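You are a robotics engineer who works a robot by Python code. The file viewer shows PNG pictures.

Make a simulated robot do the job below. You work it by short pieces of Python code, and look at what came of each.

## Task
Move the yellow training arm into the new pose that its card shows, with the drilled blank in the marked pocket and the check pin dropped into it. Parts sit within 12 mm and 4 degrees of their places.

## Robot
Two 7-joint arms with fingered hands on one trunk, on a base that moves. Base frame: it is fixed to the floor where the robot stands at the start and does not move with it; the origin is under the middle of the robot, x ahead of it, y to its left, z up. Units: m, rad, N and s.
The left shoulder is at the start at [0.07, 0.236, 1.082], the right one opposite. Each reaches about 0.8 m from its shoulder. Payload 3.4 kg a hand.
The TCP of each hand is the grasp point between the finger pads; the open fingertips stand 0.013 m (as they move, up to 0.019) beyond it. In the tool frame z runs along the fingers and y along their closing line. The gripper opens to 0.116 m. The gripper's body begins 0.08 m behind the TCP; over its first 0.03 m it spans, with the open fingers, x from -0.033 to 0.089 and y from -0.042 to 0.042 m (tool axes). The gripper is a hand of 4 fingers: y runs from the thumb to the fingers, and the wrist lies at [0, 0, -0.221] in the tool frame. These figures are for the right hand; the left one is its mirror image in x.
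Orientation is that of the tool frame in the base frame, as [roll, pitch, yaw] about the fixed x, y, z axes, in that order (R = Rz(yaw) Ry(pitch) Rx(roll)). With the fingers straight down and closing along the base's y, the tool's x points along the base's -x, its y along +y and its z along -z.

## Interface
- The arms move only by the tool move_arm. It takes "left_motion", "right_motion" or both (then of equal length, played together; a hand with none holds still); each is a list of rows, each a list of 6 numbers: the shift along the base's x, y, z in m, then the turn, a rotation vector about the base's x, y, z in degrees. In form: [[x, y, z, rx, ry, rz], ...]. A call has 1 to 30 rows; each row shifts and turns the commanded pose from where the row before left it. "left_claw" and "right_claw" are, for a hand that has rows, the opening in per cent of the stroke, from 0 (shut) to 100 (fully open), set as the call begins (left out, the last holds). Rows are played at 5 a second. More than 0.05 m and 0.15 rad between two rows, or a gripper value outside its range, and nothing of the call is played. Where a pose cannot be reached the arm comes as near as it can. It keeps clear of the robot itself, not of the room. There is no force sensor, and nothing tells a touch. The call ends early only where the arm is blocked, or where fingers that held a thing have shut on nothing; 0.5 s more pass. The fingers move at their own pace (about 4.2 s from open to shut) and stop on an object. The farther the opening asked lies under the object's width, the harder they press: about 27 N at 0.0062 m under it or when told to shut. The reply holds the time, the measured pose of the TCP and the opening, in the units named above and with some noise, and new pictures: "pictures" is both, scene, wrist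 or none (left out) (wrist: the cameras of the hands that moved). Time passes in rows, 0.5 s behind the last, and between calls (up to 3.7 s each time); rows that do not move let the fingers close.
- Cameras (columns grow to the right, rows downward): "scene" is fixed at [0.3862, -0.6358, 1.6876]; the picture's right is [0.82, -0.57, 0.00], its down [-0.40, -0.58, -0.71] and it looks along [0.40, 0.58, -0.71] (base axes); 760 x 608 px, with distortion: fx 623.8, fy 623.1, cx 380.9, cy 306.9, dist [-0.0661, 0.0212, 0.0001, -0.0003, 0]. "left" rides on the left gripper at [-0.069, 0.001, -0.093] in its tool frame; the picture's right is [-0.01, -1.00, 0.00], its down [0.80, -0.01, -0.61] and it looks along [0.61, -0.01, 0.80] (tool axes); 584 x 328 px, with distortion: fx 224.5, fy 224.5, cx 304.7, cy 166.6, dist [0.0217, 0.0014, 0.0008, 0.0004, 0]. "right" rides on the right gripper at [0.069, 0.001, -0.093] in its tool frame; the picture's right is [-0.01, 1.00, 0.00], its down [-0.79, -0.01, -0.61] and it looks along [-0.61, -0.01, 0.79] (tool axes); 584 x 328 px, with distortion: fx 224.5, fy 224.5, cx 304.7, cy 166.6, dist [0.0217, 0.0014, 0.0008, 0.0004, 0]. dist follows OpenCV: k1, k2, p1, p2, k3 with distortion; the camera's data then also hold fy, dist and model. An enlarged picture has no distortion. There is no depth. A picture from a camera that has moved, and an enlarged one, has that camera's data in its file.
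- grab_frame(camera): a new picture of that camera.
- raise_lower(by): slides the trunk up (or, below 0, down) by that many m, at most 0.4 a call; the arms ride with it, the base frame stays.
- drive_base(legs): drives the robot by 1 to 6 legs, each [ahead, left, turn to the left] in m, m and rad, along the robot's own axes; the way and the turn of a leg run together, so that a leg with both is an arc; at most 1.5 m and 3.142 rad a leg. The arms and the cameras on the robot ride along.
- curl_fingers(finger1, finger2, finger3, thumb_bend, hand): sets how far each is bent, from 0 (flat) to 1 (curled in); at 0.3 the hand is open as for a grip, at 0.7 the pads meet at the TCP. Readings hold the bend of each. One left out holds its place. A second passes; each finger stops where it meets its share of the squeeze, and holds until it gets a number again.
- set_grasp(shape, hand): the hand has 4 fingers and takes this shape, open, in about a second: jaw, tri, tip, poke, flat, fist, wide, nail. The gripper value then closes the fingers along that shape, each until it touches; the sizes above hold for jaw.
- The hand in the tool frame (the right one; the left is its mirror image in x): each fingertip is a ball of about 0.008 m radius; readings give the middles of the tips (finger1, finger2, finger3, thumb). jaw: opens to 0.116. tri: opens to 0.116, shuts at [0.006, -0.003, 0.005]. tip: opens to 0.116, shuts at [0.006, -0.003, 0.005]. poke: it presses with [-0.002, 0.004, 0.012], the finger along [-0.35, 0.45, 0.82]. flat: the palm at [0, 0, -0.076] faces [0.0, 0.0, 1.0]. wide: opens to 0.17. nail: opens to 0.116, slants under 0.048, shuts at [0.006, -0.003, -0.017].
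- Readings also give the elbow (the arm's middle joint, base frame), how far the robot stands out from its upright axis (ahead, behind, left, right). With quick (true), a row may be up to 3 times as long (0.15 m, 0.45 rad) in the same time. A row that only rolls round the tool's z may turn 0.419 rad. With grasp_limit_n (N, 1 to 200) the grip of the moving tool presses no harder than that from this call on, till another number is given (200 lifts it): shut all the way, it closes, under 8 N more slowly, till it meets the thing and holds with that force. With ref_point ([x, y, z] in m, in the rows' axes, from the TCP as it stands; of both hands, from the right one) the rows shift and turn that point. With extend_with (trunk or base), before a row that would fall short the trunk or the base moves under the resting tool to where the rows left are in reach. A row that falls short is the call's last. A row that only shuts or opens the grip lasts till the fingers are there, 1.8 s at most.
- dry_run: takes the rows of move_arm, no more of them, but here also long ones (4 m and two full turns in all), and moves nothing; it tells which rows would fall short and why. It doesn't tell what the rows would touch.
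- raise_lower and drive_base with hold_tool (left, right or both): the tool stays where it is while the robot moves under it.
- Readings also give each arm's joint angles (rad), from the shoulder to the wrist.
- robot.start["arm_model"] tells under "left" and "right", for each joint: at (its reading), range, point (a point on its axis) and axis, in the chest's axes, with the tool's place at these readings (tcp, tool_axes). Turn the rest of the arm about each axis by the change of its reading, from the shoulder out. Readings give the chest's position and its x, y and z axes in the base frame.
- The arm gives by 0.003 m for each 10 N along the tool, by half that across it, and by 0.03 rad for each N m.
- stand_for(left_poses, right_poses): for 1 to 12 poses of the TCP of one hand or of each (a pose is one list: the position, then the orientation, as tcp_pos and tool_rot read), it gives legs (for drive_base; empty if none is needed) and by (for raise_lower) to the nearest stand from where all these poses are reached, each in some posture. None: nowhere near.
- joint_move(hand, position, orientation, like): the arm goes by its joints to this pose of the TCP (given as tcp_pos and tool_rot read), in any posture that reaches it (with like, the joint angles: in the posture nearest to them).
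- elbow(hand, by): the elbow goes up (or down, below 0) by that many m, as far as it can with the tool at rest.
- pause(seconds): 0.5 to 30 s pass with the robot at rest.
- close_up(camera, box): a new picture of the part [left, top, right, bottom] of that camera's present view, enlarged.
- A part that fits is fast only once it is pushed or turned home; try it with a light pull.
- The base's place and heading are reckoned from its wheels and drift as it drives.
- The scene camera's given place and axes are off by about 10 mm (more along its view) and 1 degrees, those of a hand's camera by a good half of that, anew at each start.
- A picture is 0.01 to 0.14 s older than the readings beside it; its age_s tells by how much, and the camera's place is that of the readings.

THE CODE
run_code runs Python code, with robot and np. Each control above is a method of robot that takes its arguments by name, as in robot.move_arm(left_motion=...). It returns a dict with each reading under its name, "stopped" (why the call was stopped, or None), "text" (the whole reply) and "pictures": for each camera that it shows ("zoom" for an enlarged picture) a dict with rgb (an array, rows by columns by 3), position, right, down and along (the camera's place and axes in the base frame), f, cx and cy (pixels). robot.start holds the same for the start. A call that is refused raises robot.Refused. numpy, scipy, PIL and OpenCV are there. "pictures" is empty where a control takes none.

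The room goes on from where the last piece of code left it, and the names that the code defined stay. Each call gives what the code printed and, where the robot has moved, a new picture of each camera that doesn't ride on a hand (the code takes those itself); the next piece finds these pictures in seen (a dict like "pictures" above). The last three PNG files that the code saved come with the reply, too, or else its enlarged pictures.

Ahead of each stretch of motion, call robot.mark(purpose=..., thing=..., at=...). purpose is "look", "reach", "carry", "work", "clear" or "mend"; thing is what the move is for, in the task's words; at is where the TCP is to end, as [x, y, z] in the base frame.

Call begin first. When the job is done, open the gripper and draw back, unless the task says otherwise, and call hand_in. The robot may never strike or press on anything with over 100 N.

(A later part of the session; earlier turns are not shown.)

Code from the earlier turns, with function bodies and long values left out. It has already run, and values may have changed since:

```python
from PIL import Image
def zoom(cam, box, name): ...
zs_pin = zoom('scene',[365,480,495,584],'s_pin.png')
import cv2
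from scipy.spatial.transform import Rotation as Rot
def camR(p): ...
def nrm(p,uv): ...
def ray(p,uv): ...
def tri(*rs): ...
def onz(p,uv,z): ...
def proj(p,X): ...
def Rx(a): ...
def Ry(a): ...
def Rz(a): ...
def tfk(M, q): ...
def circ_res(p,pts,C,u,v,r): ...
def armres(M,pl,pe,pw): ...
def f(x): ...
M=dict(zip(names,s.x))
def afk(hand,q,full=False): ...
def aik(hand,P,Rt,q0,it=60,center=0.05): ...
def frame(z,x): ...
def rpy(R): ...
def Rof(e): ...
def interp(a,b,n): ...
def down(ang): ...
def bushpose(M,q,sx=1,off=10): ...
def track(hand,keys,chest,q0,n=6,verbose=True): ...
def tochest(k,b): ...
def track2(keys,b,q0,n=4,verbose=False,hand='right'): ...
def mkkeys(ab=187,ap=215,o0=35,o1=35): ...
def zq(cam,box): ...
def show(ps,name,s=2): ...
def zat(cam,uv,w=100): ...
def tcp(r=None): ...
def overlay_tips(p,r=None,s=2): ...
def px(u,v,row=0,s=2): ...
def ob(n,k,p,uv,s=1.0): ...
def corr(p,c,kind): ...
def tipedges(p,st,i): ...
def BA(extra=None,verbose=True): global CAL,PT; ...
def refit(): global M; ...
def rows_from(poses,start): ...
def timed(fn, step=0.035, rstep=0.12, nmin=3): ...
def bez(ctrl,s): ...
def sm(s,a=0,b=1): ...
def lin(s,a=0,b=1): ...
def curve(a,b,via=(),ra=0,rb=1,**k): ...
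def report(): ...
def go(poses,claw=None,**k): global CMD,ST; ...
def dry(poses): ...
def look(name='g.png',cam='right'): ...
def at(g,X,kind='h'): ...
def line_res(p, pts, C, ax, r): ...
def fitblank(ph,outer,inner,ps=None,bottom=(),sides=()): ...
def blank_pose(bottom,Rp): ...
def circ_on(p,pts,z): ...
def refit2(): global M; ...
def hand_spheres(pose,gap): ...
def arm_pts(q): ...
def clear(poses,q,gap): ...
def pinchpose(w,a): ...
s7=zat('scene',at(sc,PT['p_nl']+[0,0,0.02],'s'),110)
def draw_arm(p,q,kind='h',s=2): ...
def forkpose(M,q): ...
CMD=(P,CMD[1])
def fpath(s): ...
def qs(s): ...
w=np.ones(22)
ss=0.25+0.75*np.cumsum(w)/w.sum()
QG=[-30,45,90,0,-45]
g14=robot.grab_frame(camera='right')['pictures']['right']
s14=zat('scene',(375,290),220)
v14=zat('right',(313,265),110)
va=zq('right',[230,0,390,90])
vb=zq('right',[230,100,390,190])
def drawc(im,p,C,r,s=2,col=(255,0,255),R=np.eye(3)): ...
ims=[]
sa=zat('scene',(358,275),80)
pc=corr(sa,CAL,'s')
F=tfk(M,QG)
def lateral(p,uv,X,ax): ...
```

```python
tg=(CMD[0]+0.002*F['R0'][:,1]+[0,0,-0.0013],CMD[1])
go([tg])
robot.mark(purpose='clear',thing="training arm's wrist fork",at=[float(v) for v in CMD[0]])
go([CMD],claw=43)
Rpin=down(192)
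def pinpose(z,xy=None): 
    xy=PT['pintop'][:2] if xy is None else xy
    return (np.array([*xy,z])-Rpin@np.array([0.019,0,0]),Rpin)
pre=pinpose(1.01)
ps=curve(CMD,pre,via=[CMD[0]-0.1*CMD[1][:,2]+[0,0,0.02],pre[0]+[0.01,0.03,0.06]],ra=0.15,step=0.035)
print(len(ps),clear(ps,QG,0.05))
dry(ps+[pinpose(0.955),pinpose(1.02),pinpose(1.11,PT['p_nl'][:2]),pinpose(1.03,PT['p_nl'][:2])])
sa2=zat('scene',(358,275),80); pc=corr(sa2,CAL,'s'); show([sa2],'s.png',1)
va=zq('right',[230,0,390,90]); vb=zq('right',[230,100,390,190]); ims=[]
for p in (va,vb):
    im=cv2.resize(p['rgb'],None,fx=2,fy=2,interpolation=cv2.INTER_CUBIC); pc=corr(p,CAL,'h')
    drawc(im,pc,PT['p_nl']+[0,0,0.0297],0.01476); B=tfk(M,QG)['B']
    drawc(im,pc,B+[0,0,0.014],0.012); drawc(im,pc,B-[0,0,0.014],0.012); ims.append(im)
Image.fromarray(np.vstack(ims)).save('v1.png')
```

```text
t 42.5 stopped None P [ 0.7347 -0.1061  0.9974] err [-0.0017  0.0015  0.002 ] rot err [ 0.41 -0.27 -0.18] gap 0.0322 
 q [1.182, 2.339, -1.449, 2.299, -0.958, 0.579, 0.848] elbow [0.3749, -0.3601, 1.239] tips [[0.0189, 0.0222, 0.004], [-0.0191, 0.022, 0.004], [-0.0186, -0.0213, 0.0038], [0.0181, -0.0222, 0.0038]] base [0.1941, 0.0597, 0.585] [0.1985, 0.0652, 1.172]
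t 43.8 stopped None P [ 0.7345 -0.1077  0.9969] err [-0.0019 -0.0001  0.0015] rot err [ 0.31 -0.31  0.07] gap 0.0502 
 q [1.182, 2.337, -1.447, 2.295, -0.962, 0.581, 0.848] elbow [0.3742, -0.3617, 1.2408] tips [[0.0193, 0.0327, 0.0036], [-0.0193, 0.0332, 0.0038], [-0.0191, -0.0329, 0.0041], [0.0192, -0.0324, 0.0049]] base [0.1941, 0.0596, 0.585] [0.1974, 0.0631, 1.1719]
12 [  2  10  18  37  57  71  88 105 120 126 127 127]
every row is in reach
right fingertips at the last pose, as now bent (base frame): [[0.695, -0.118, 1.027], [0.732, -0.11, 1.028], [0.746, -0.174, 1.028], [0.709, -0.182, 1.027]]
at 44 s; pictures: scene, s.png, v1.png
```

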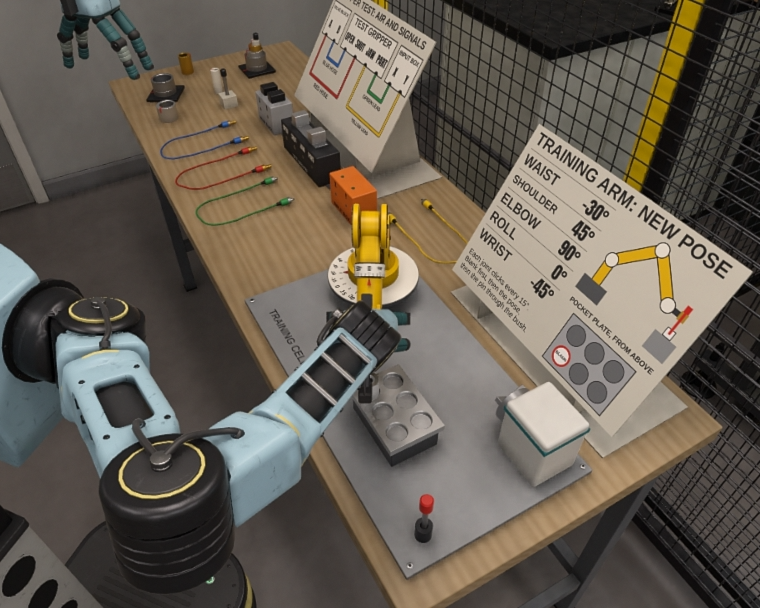

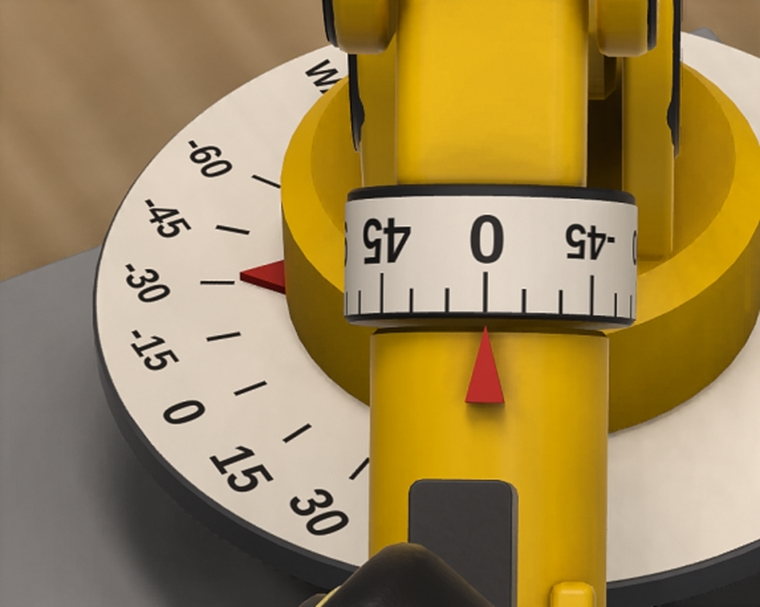

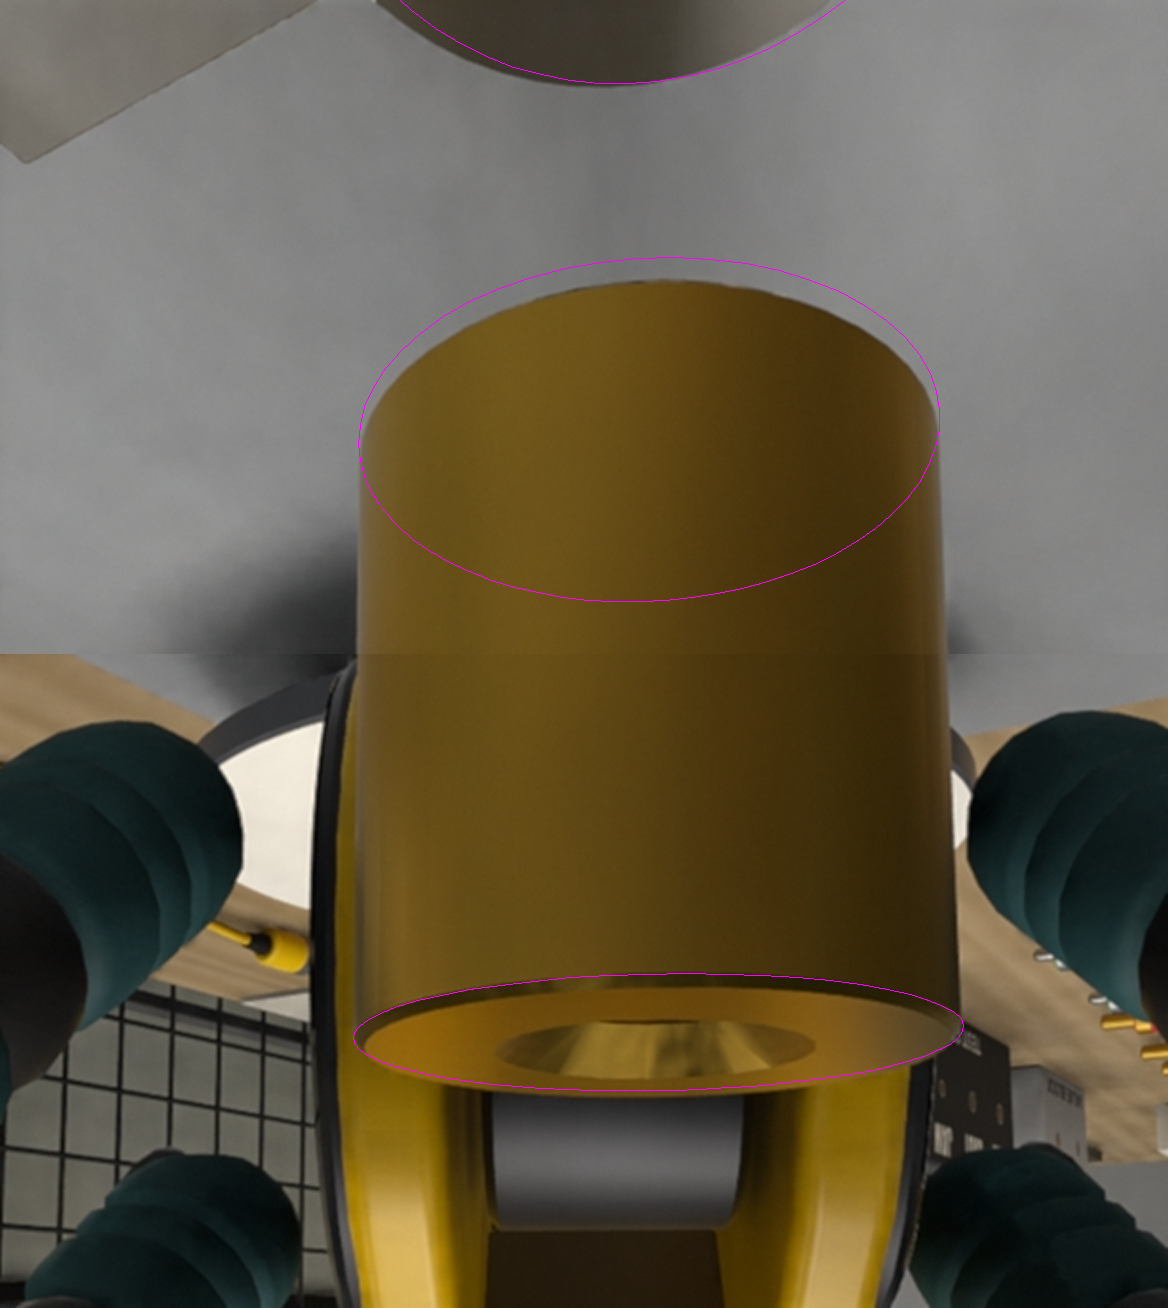

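```python
robot.mark(purpose='reach',thing='check pin',at=[float(v) for v in pinpose(0.955)[0]])
CMD=(tcp()[0],CMD[1])
ps=curve(CMD,pre,via=[CMD[0]-0.1*CMD[1][:,2]+[0,0,0.02],pre[0]+[0.01,0.03,0.06]],ra=0.18,step=0.035)
go(ps)
g15=look()
v15=zat('right',at(g15,PT['pintop']-[0,0,0.03]),160); show([v15],'v1.png'); print(at(v15,PT['pintop'])*2+.5)
for n in ('screw','c_nr','c_fr','c_nl'): print(n,at(g15,PT[n])*2+.5)
s15=zat('scene',(368,355),120); Image.fromarray(draw_arm(s15,QG,'s',1)).save('s.png')
```

```text
t 47.4 stopped None P [ 0.6652 -0.3557  1.0099] err [ 0.001   0.0008 -0.0001] rot err [ 0.07 -0.51  0.18] gap 0.0492 
 q [1.208, 2.405, -1.302, 1.895, -1.314, 1.494, 1.459] elbow [0.3562, -0.3572, 1.2437] tips [[0.0193, 0.0327, 0.0036], [-0.0193, 0.0332, 0.0038], [-0.0193, -0.0333, 0.005], [0.0192, -0.0324, 0.0049]] base [0.1941, 0.0596, 0.585] [0.1974, 0.0628, 1.1719]
[587.9263 423.8075]
screw [582.1212  -5.1541]
c_nr [832.9692 236.5162]
c_fr [738.8214 375.453 ]
c_nl [1064.6867  310.1151]
at 47 s; pictures: scene, g.png, v1.png, s.png
```

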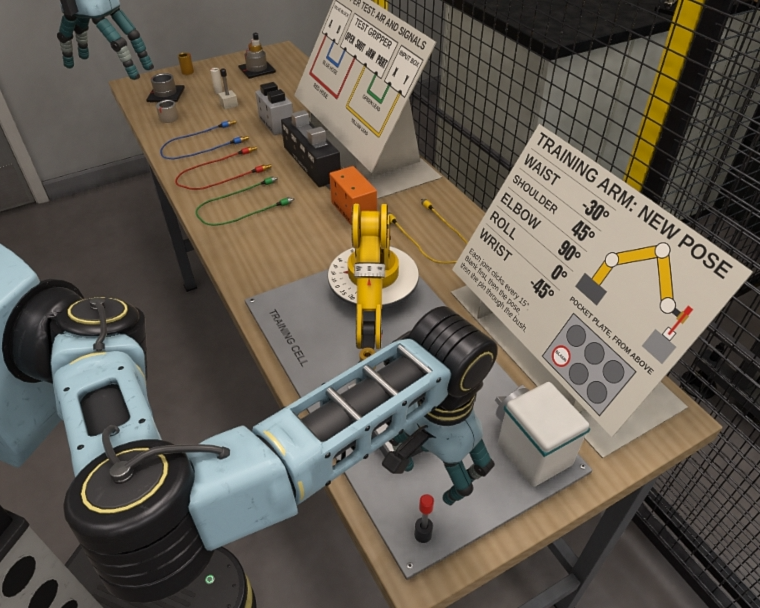

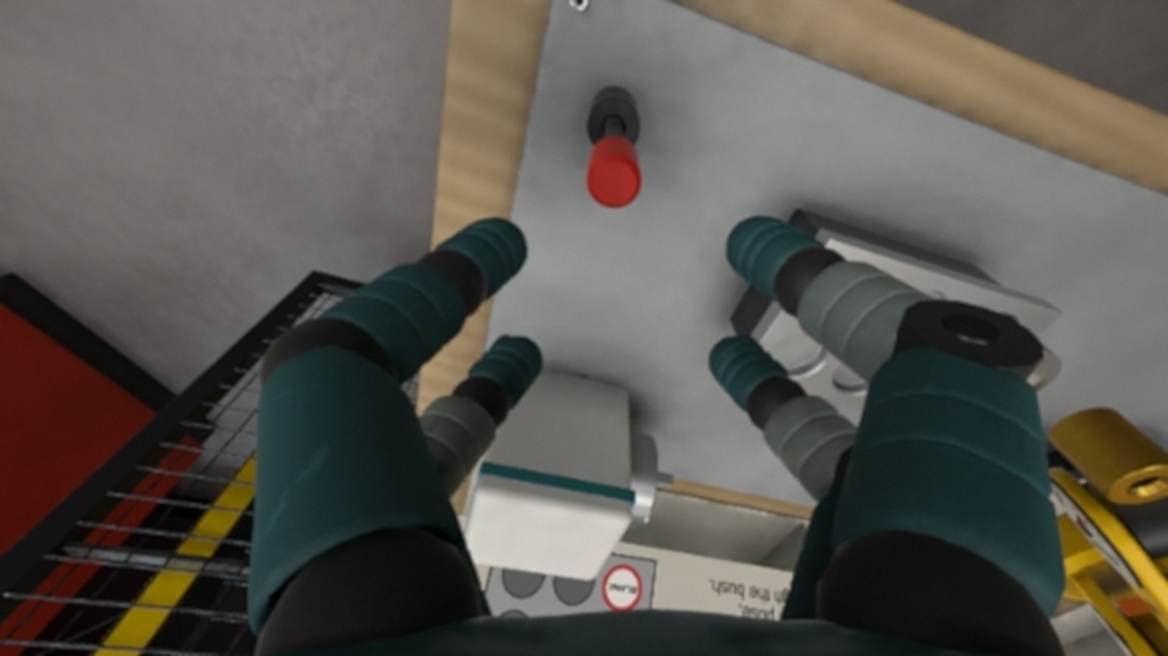

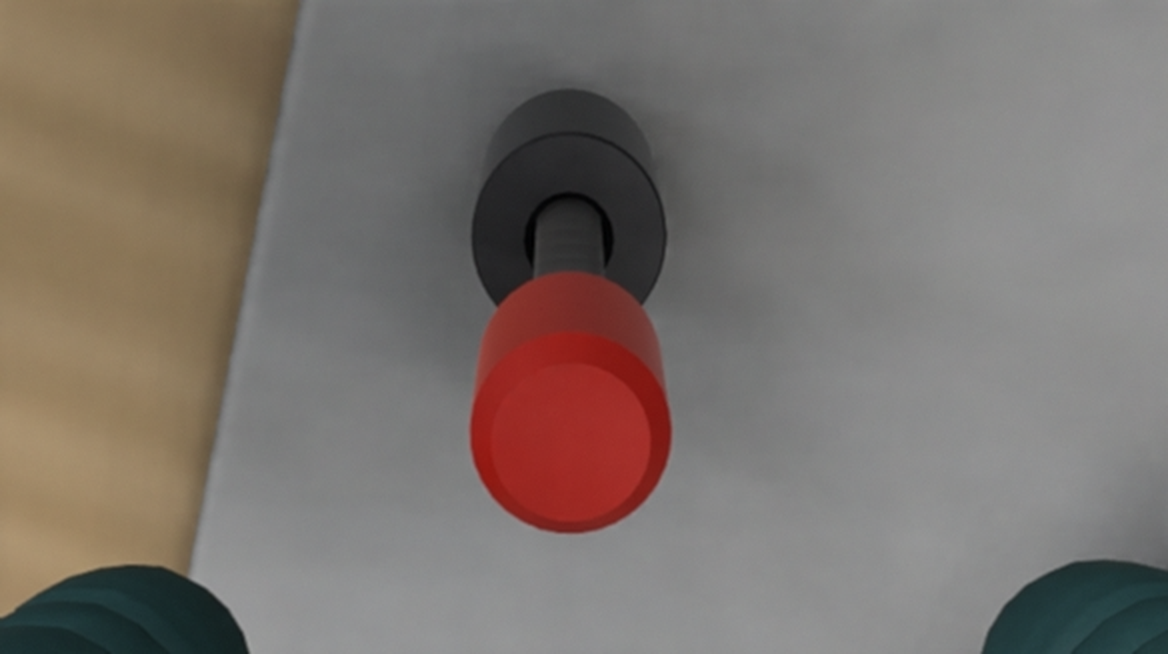

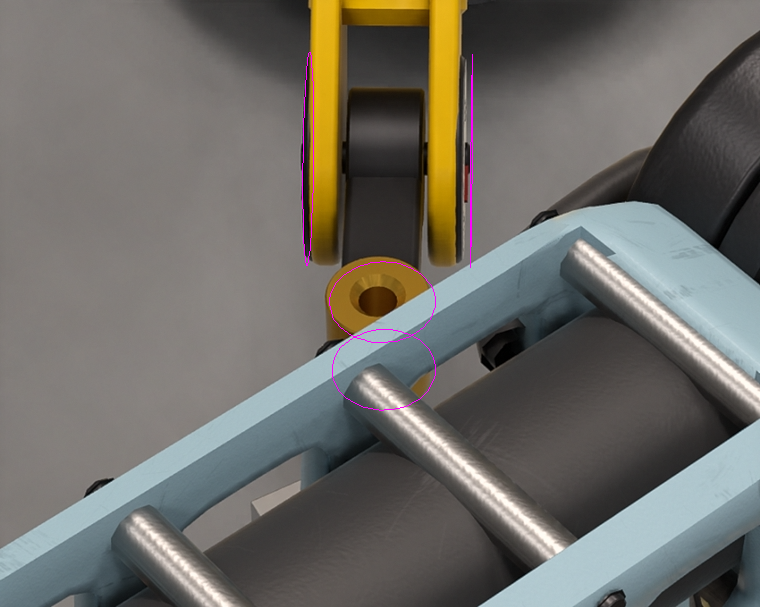

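```python
ph=corr(v15,CAL,'h'); psn=corr(zs_pin,CAL,'s')
X,res=tri(ray(ph,px(571,443)),ray(psn,(360,114))); print('top',X,res)
H,res=tri(ray(ph,px(569,236)),ray(psn,(344,263))); print('holder',H,res)
top=onz(ph,px(571,443),X[2]); Hh=onz(ph,px(569,236),H[2]); print(top,Hh,'head dia',np.linalg.norm(onz(ph,px(470,432),X[2]-0.002)-onz(ph,px(672,432),X[2]-0.002)))
CMD=(tcp()[0],CMD[1])
gp=pinpose(top[2]-0.011+0.004,top[:2])
go(curve(CMD,gp,via=[gp[0]+[0,0,0.035]],step=0.018),claw=30)
v16=zat('right',(313,125),160); P,R=tcp(); print('head in tool',R.T@(top-[0,0,0.011]-P))
im=overlay_tips(corr(v16,CAL,'h')); drawc(im,corr(v16,CAL,'h'),top,0.007); Image.fromarray(im).save('v1.png')
s16=zat('scene',(428,510),110); show([s16],'s.png',1)
```

```text
top [ 0.6453 -0.3617  0.9654] [0.0009680584660450967, 0.0009680584660453224]
holder [ 0.6457 -0.3614  0.892 ] [0.0007784162481355149, 0.000778416248135344]
[ 0.6463 -0.3618  0.9654] [ 0.6464 -0.3617  0.892 ] head dia 0.017627328441118265
t 49.0 stopped None P [ 0.6653 -0.3601  0.9584] err [ 0.0004 -0.0022 -0.    ] rot err [ 0.07 -0.51  0.18] gap 0.035 
 q [1.232, 2.381, -1.456, 1.902, -1.381, 1.367, 1.461] elbow [0.3601, -0.3622, 1.2332] tips [[0.0189, 0.0246, 0.0052], [-0.0199, 0.0249, 0.0041], [-0.0185, -0.0253, 0.0059], [0.019, -0.0249, 0.0039]] base [0.1941, 0.0596, 0.585] [0.1986, 0.0629, 1.1734]
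head in tool [0.0189 0.0023 0.0038]
at 49 s; pictures: scene, v1.png, s.png
```

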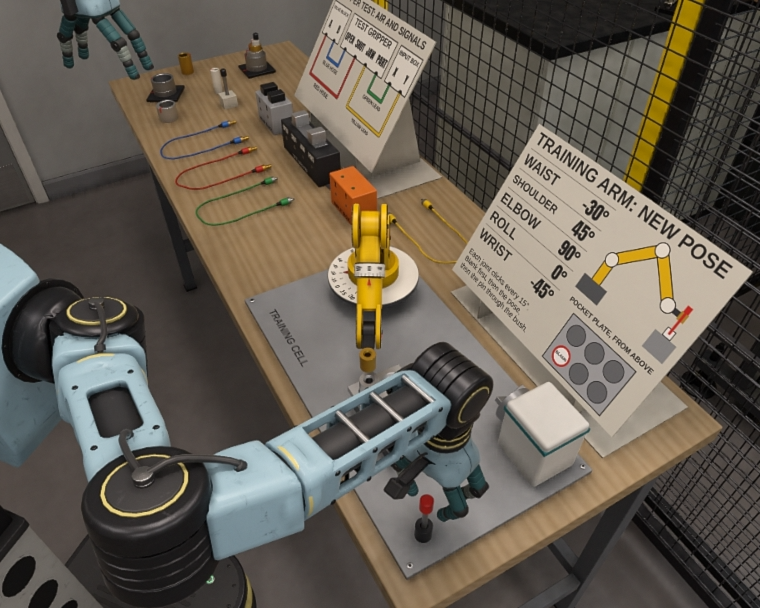

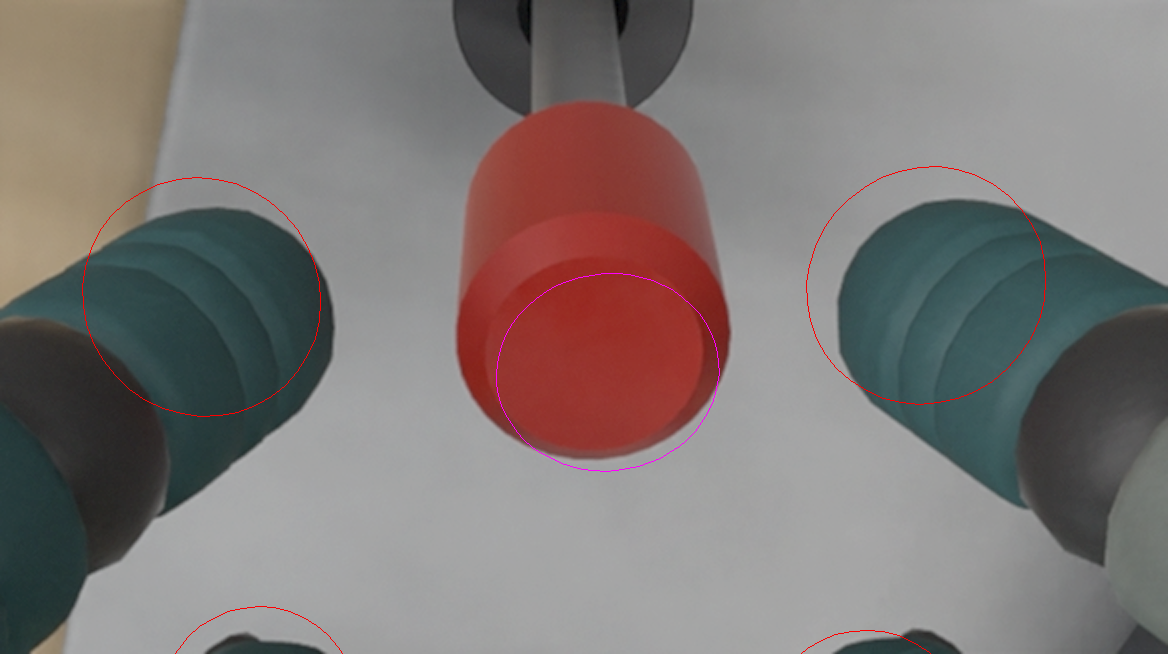

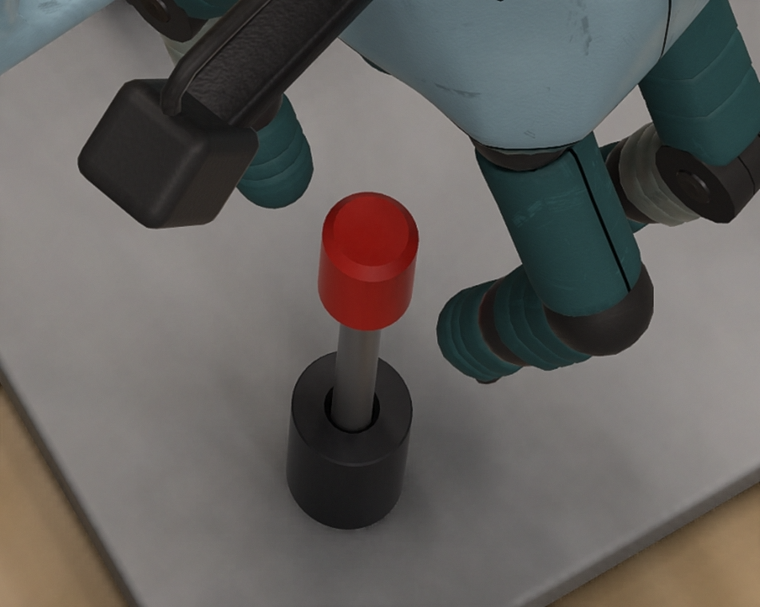

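```python
sb=zat('scene',(368,368),80); show([sb],'s2.png',1)
P,R=tcp(); CMD=(P,CMD[1])
tg=(P+R@np.array([0.0018,0.0005,0.001]),CMD[1])
go([tg]*5,claw=7,grasp_limit_n=20)
v17=zat('right',(313,110),160)
P0=tcp()[0]
robot.mark(purpose='carry',thing='check pin',at=[float(v) for v in pinpose(1.03,PT['p_nl'][:2])[0]])
go(curve(CMD,(CMD[0]+[0,0,0.05],CMD[1]),step=0.016))
v18=zat('right',(313,110),160); show([v17,v18],'v1.png')
s18=zat('scene',(428,497),110); show([s18],'s.png',1)
```

```text
t 50.4 stopped None P [ 0.6637 -0.3588  0.9578] err [0.0003 0.0012 0.0004] rot err [ 0.07 -0.51  0.18] gap 0.016 
 q [1.232, 2.388, -1.461, 1.911, -1.381, 1.361, 1.461] elbow [0.3591, -0.3601, 1.2369] tips [[0.0194, 0.0145, 0.0043], [-0.0188, 0.0068, 0.0], [-0.0192, -0.0053, 0.0], [0.0194, -0.0139, 0.0022]] base [0.1941, 0.0597, 0.585] [0.1987, 0.0629, 1.1734]
t 51.7 stopped None P [ 0.6637 -0.3589  1.0089] err [0.0003 0.0011 0.0015] rot err [ 0.07 -0.51  0.18] gap 0.016 
 q [1.199, 2.41, -1.306, 1.892, -1.309, 1.485, 1.449] elbow [0.3533, -0.3583, 1.2463] tips [[0.0194, 0.0145, 0.0043], [-0.0188, 0.0068, 0.0], [-0.0192, -0.0053, 0.0], [0.0194, -0.0139, 0.0022]] base [0.1941, 0.0596, 0.585] [0.1986, 0.0629, 1.1734]
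at 52 s; pictures: scene, s2.png, v1.png, s.png
```

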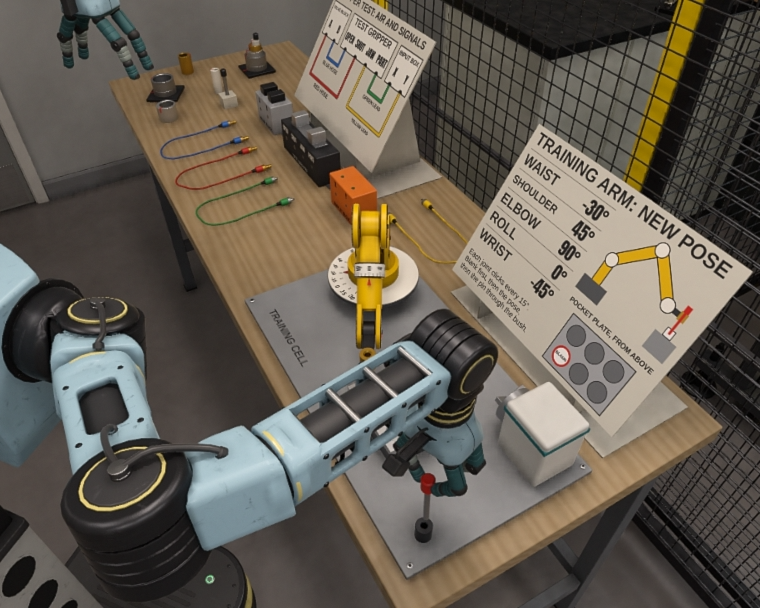

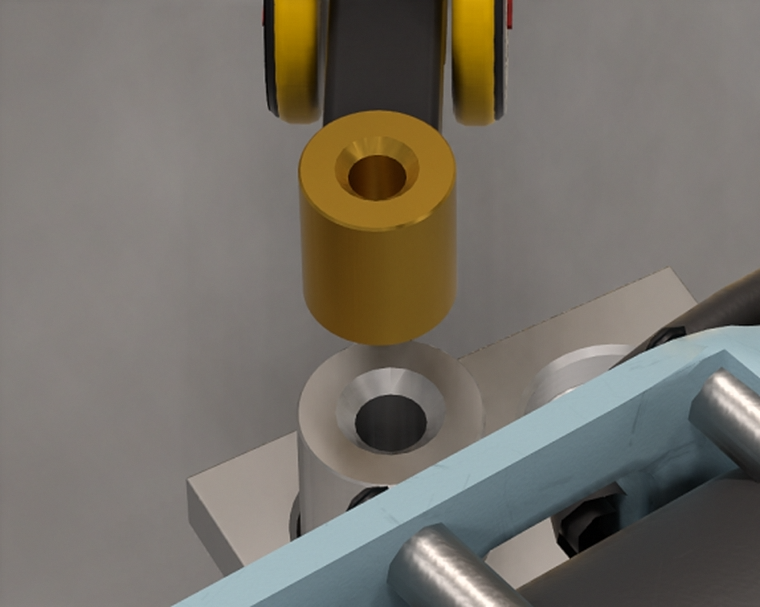

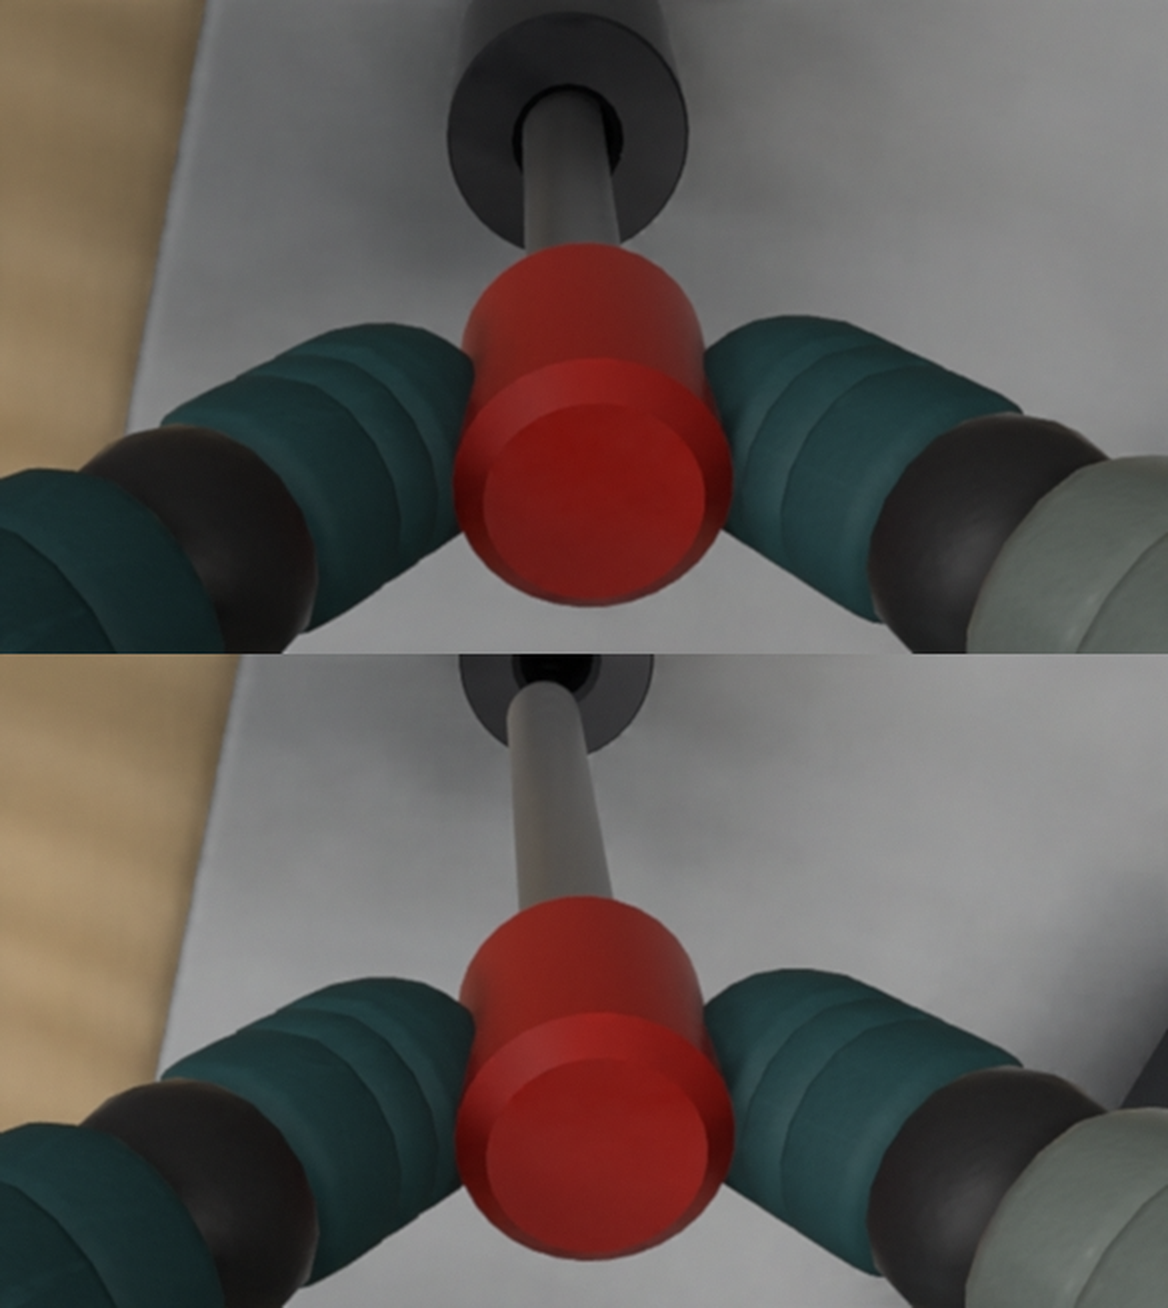

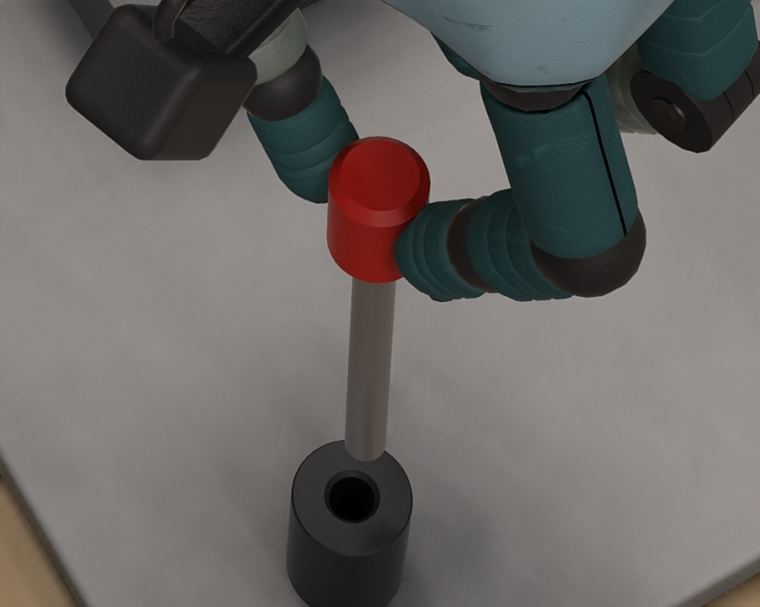

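```python
def plane(p,a,b):
    o,d1=ray(p,a); _,d2=ray(p,b); n=np.cross(d1,d2); return o,n/np.linalg.norm(n)
ph=corr(v18,CAL,'h'); psn=corr(s18,CAL,'s')
_,n1=plane(ph,px(597,1155,1),px(544.5,720,1)); _,n2=plane(psn,(380,174),(365.5,440))
ax=np.cross(n1,n2); ax/=np.linalg.norm(ax); ax*=np.sign(ax[2]); print('axis',ax,np.degrees(np.arccos(ax[2])),'planes',np.degrees(np.arccos(abs(n1@n2))))
T,r1=tri(ray(ph,px(597,1156,1)),ray(psn,(380,174))); Tp,r2=tri(ray(ph,px(543,709,1)),ray(psn,(365,448))); print(T,r1,Tp,r2,np.linalg.norm(T-Tp),(T-Tp)/np.linalg.norm(T-Tp))
# same measurement while the pin stood in its holder
_,m1=plane(corr(v16,CAL,'h'),px(594,354),px(574,5)); _,m2=plane(corr(s16,CAL,'s'),(370,229),(353,412)); a0=np.cross(m1,m2); print('standing axis',a0/np.linalg.norm(a0))
P,R=tcp(); ax=ax+(T-Tp)/np.linalg.norm(T-Tp); ax/=np.linalg.norm(ax)
tip_t=R.T@(onz(ph,px(543,709,1),Tp[2])-P); ax_t=R.T@ax; print(tip_t,ax_t)
pb=corr(sb,CAL,'s'); print('bush top',onz(pb,(377.5,168),1.0055),'blank top',onz(pb,(391,411),0.9456))
Ri=Rot.from_rotvec(np.cross(ax,[0,0,1])).as_matrix()@R
BT=np.array([0.7025,-0.1497,1.0055])
def tippose(X,Ri): return (np.array(X)-Ri@tip_t,Ri)
CMD=(P,R); tg=tippose(BT+[0,0,0.012],Ri)
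ps=curve(CMD,tg,via=[CMD[0]+[0,0.01,0.11],tg[0]+[-0.005,-0.03,0.04]],step=0.03)
for p in ps: print(p[0]+p[1]@tip_t)
dry(ps)
```

```text
axis [-0.0144  0.0234  0.9996] 1.5741783004913033 planes 29.38677638907083
[ 0.6432 -0.3614  1.0195] [0.00046565879327068534, 0.0004656587932707903] [ 0.6455 -0.3631  0.9159] [0.0004375292943994763, 0.0004375292943993638] 0.10366245072009297 [-0.0228  0.0173  0.9996]
standing axis [-0.0181 -0.0084  0.9998]
[ 0.0191 -0.0005  0.0928] [ 0.0049  0.0232 -0.9997]
bush top [ 0.7016 -0.1501  1.0055] blank top [ 0.7031 -0.1501  0.9456]
[ 0.6461 -0.3615  0.9277]
[ 0.6477 -0.3539  0.9502]
[ 0.6517 -0.3379  0.975 ]
[ 0.6575 -0.3167  0.9951]
[ 0.6644 -0.2922  1.0107]
[ 0.6719 -0.2658  1.0223]
[ 0.6797 -0.238   1.0301]
[ 0.6876 -0.2095  1.0339]
[ 0.6954 -0.1807  1.0325]
[ 0.7008 -0.1586  1.0251]
[ 0.7025 -0.1497  1.0175]
every row is in reach
right fingertips at the last pose, as now bent (base frame): [[0.699, -0.137, 1.105], [0.738, -0.137, 1.109], [0.74, -0.148, 1.109], [0.705, -0.164, 1.106]]
at 52 s; pictures: scene
```

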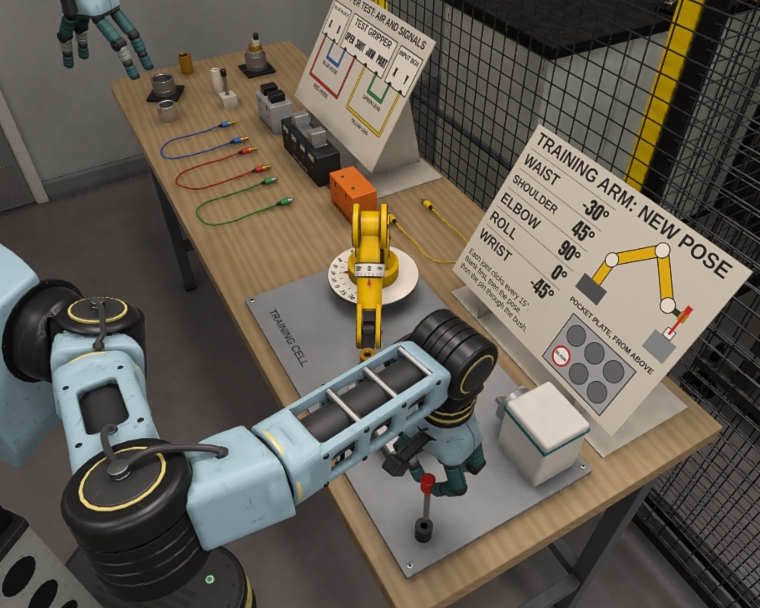

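```python
go(ps)
v19=zat('right',(310,95),130); g19=look()
s19=zat('scene',(368,335),100); show([s19],'s.png',1); show([v19],'v1.png')
P,R=tcp(); print(at(v19,P+R@tip_t)*2+.5,at(v19,BT)*2+.5,at(s19,P+R@tip_t,'s'),at(s19,BT,'s'))
```

```text
t 54.5 stopped None P [ 0.7209 -0.1455  1.1082] err [-0.0011  0.0017 -0.002 ] rot err [-0.07  0.17 -0.05] gap 0.0159 
 q [0.7, 2.016, -0.428, 1.932, -1.117, 1.73, 2.101] elbow [0.484, -0.3318, 1.27] tips [[0.0194, 0.0145, 0.0043], [-0.0188, 0.0068, 0.0], [-0.0192, -0.0053, 0.0], [0.0194, -0.0139, 0.0022]] base [0.1941, 0.0596, 0.585] [0.199, 0.0637, 1.1707]
[582.257  135.1048] [558.3943 117.9738] [368.8335 404.6148] [380.4102 441.9064]
at 54 s; pictures: scene, g.png, s.png, v1.png
```

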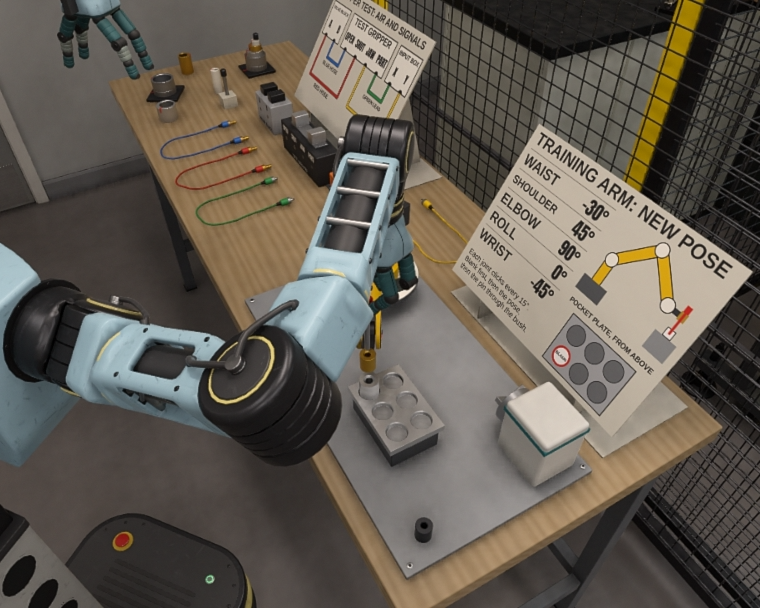

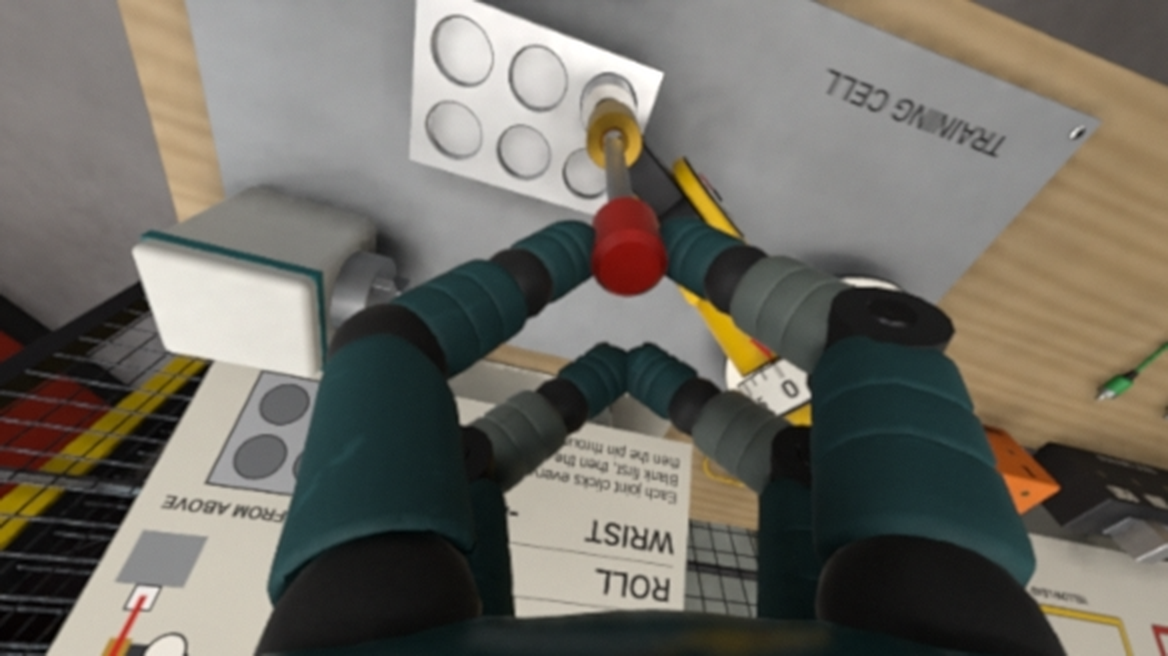

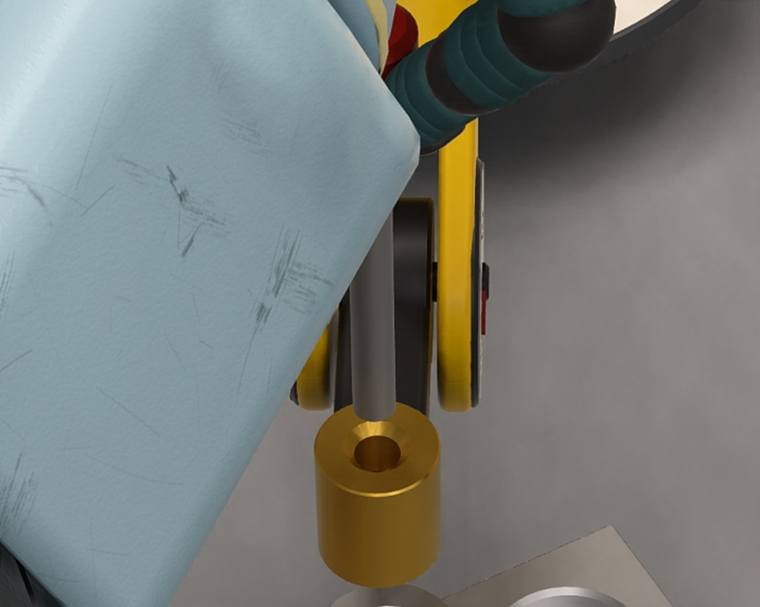

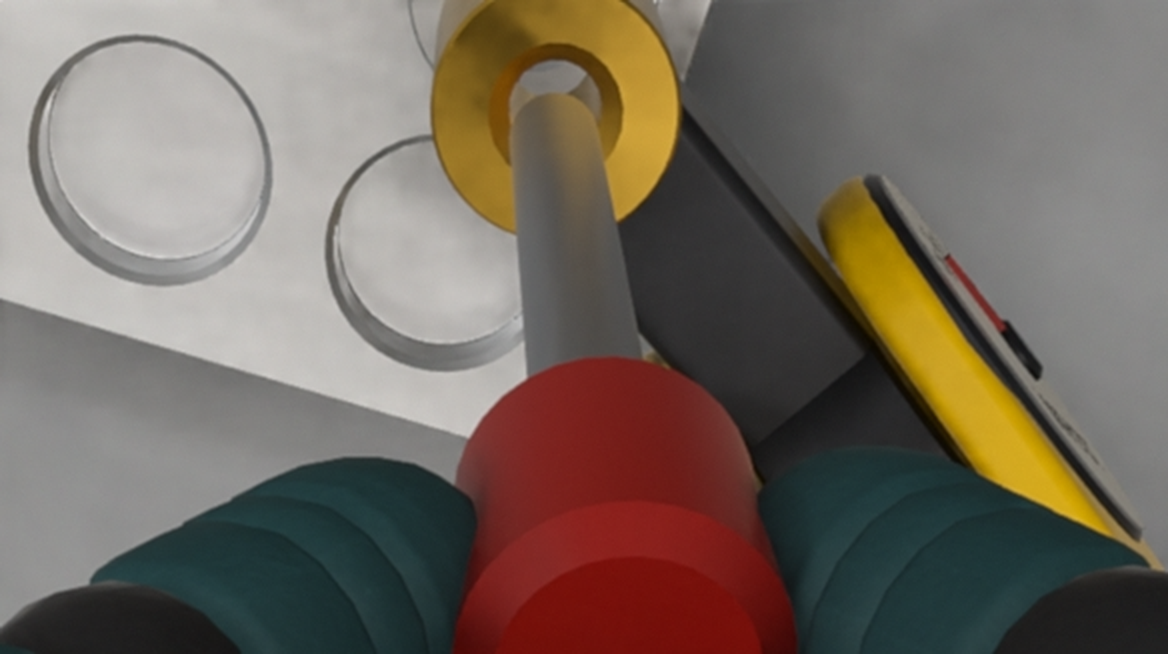

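```python
ph=corr(v19,CAL,'h'); psn=corr(s19,CAL,'s')
Tp,r2=tri(ray(ph,px(555,127)),ray(psn,(375,409))); Bm,r1=tri(ray(ph,px(556,112)),ray(psn,(377.5,445))); print(Tp,r2,Bm,r1,Bm-Tp)
_,n1=plane(ph,px(630,680),px(555,135)); _,n2=plane(psn,(372,285),(375,405)); ax=np.cross(n1,n2); ax/=np.linalg.norm(ax); ax*=np.sign(ax[2]); print(ax)
_,n1=plane(ph,px(584,360),px(555.5,140)); ax2=np.cross(n1,n2); print(ax2/np.linalg.norm(ax2))
v20=zat('right',(313,110),160); show([v18,v20],'v1.png')
```

```text
[ 0.7007 -0.1508  1.0171] [6.359225285897056e-05, 6.359225285904143e-05] [ 0.7019 -0.15    1.0054] [0.00018850716763421, 0.00018850716763429458] [ 0.0012  0.0008 -0.0118]
[0.0059 0.0111 0.9999]
[0.0039 0.0082 1.    ]
at 54 s; pictures: v1.png
```

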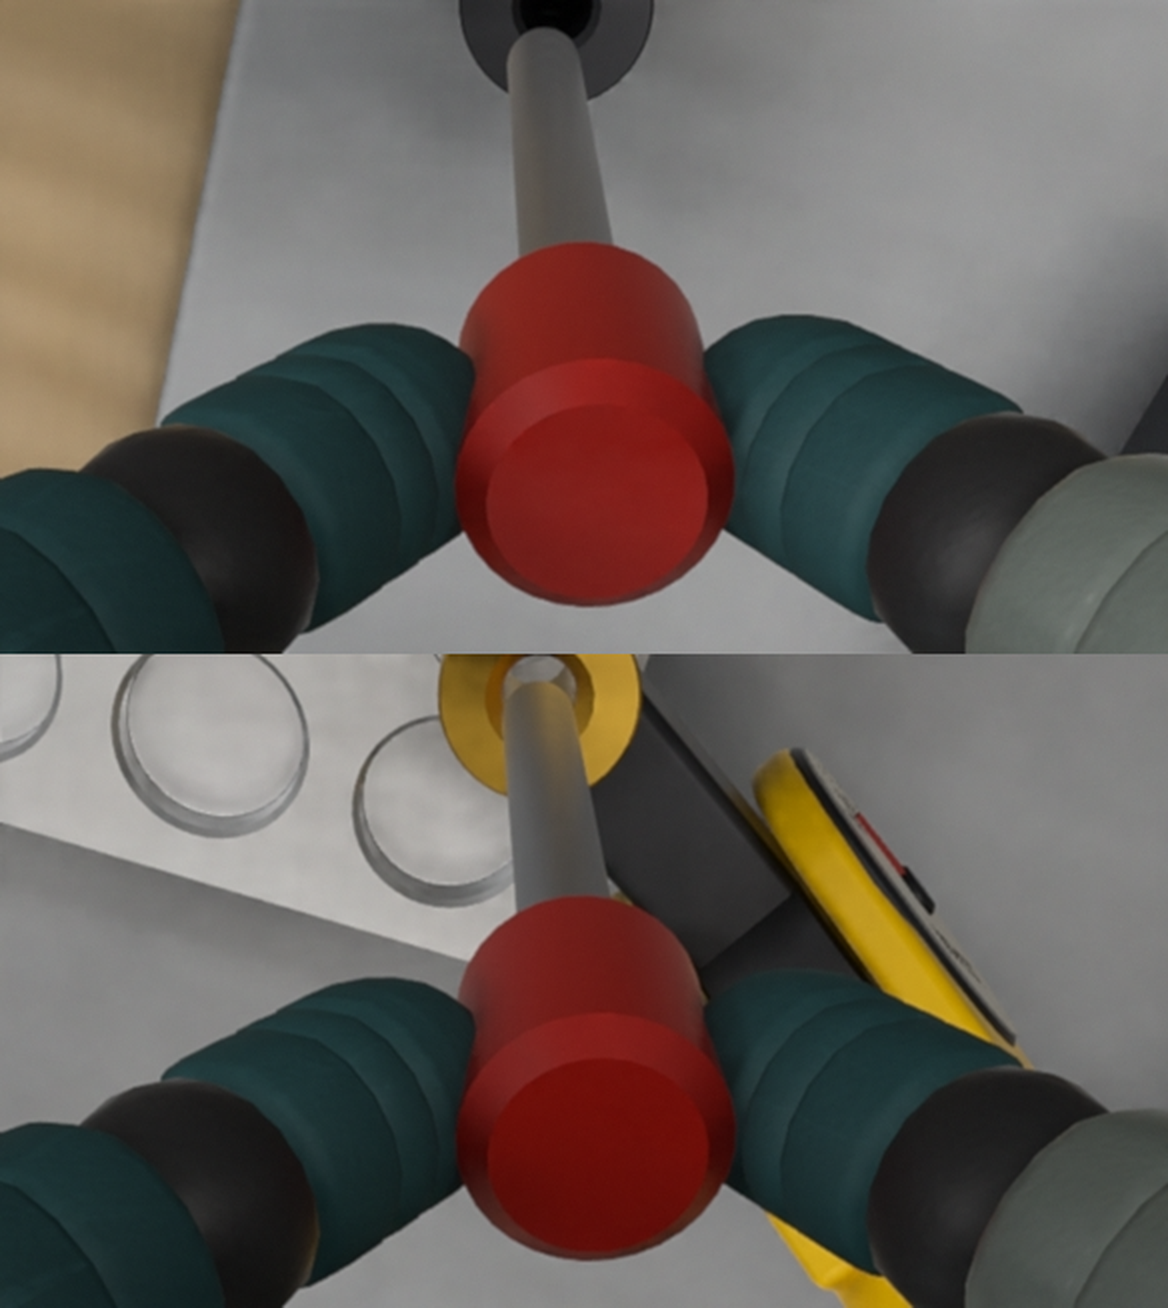

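```python
tg=(CMD[0]+[0.001,0.0005,-0.024],CMD[1])
go(curve(CMD,tg,via=[tg[0]+[0,0,0.021]],step=0.006))
v21=zat('right',(313,100),180); s21=zat('scene',(368,350),100); show([s21],'s.png',1); show([v21],'v1.png')
```

```text
t 56.2 stopped None P [ 0.7225 -0.1447  1.0852] err [-0.0005  0.002  -0.001 ] rot err [-0.05  0.06 -0.05] gap 0.0159 
 q [0.712, 2.023, -0.51, 1.969, -1.14, 1.656, 2.098] elbow [0.4805, -0.3323, 1.2678] tips [[0.0194, 0.0145, 0.0043], [-0.0188, 0.0068, 0.0], [-0.0192, -0.0053, 0.0], [0.0194, -0.0139, 0.0022]] base [0.1941, 0.0596, 0.585] [0.1991, 0.0638, 1.1707]
at 56 s; pictures: scene, s.png, v1.png
```

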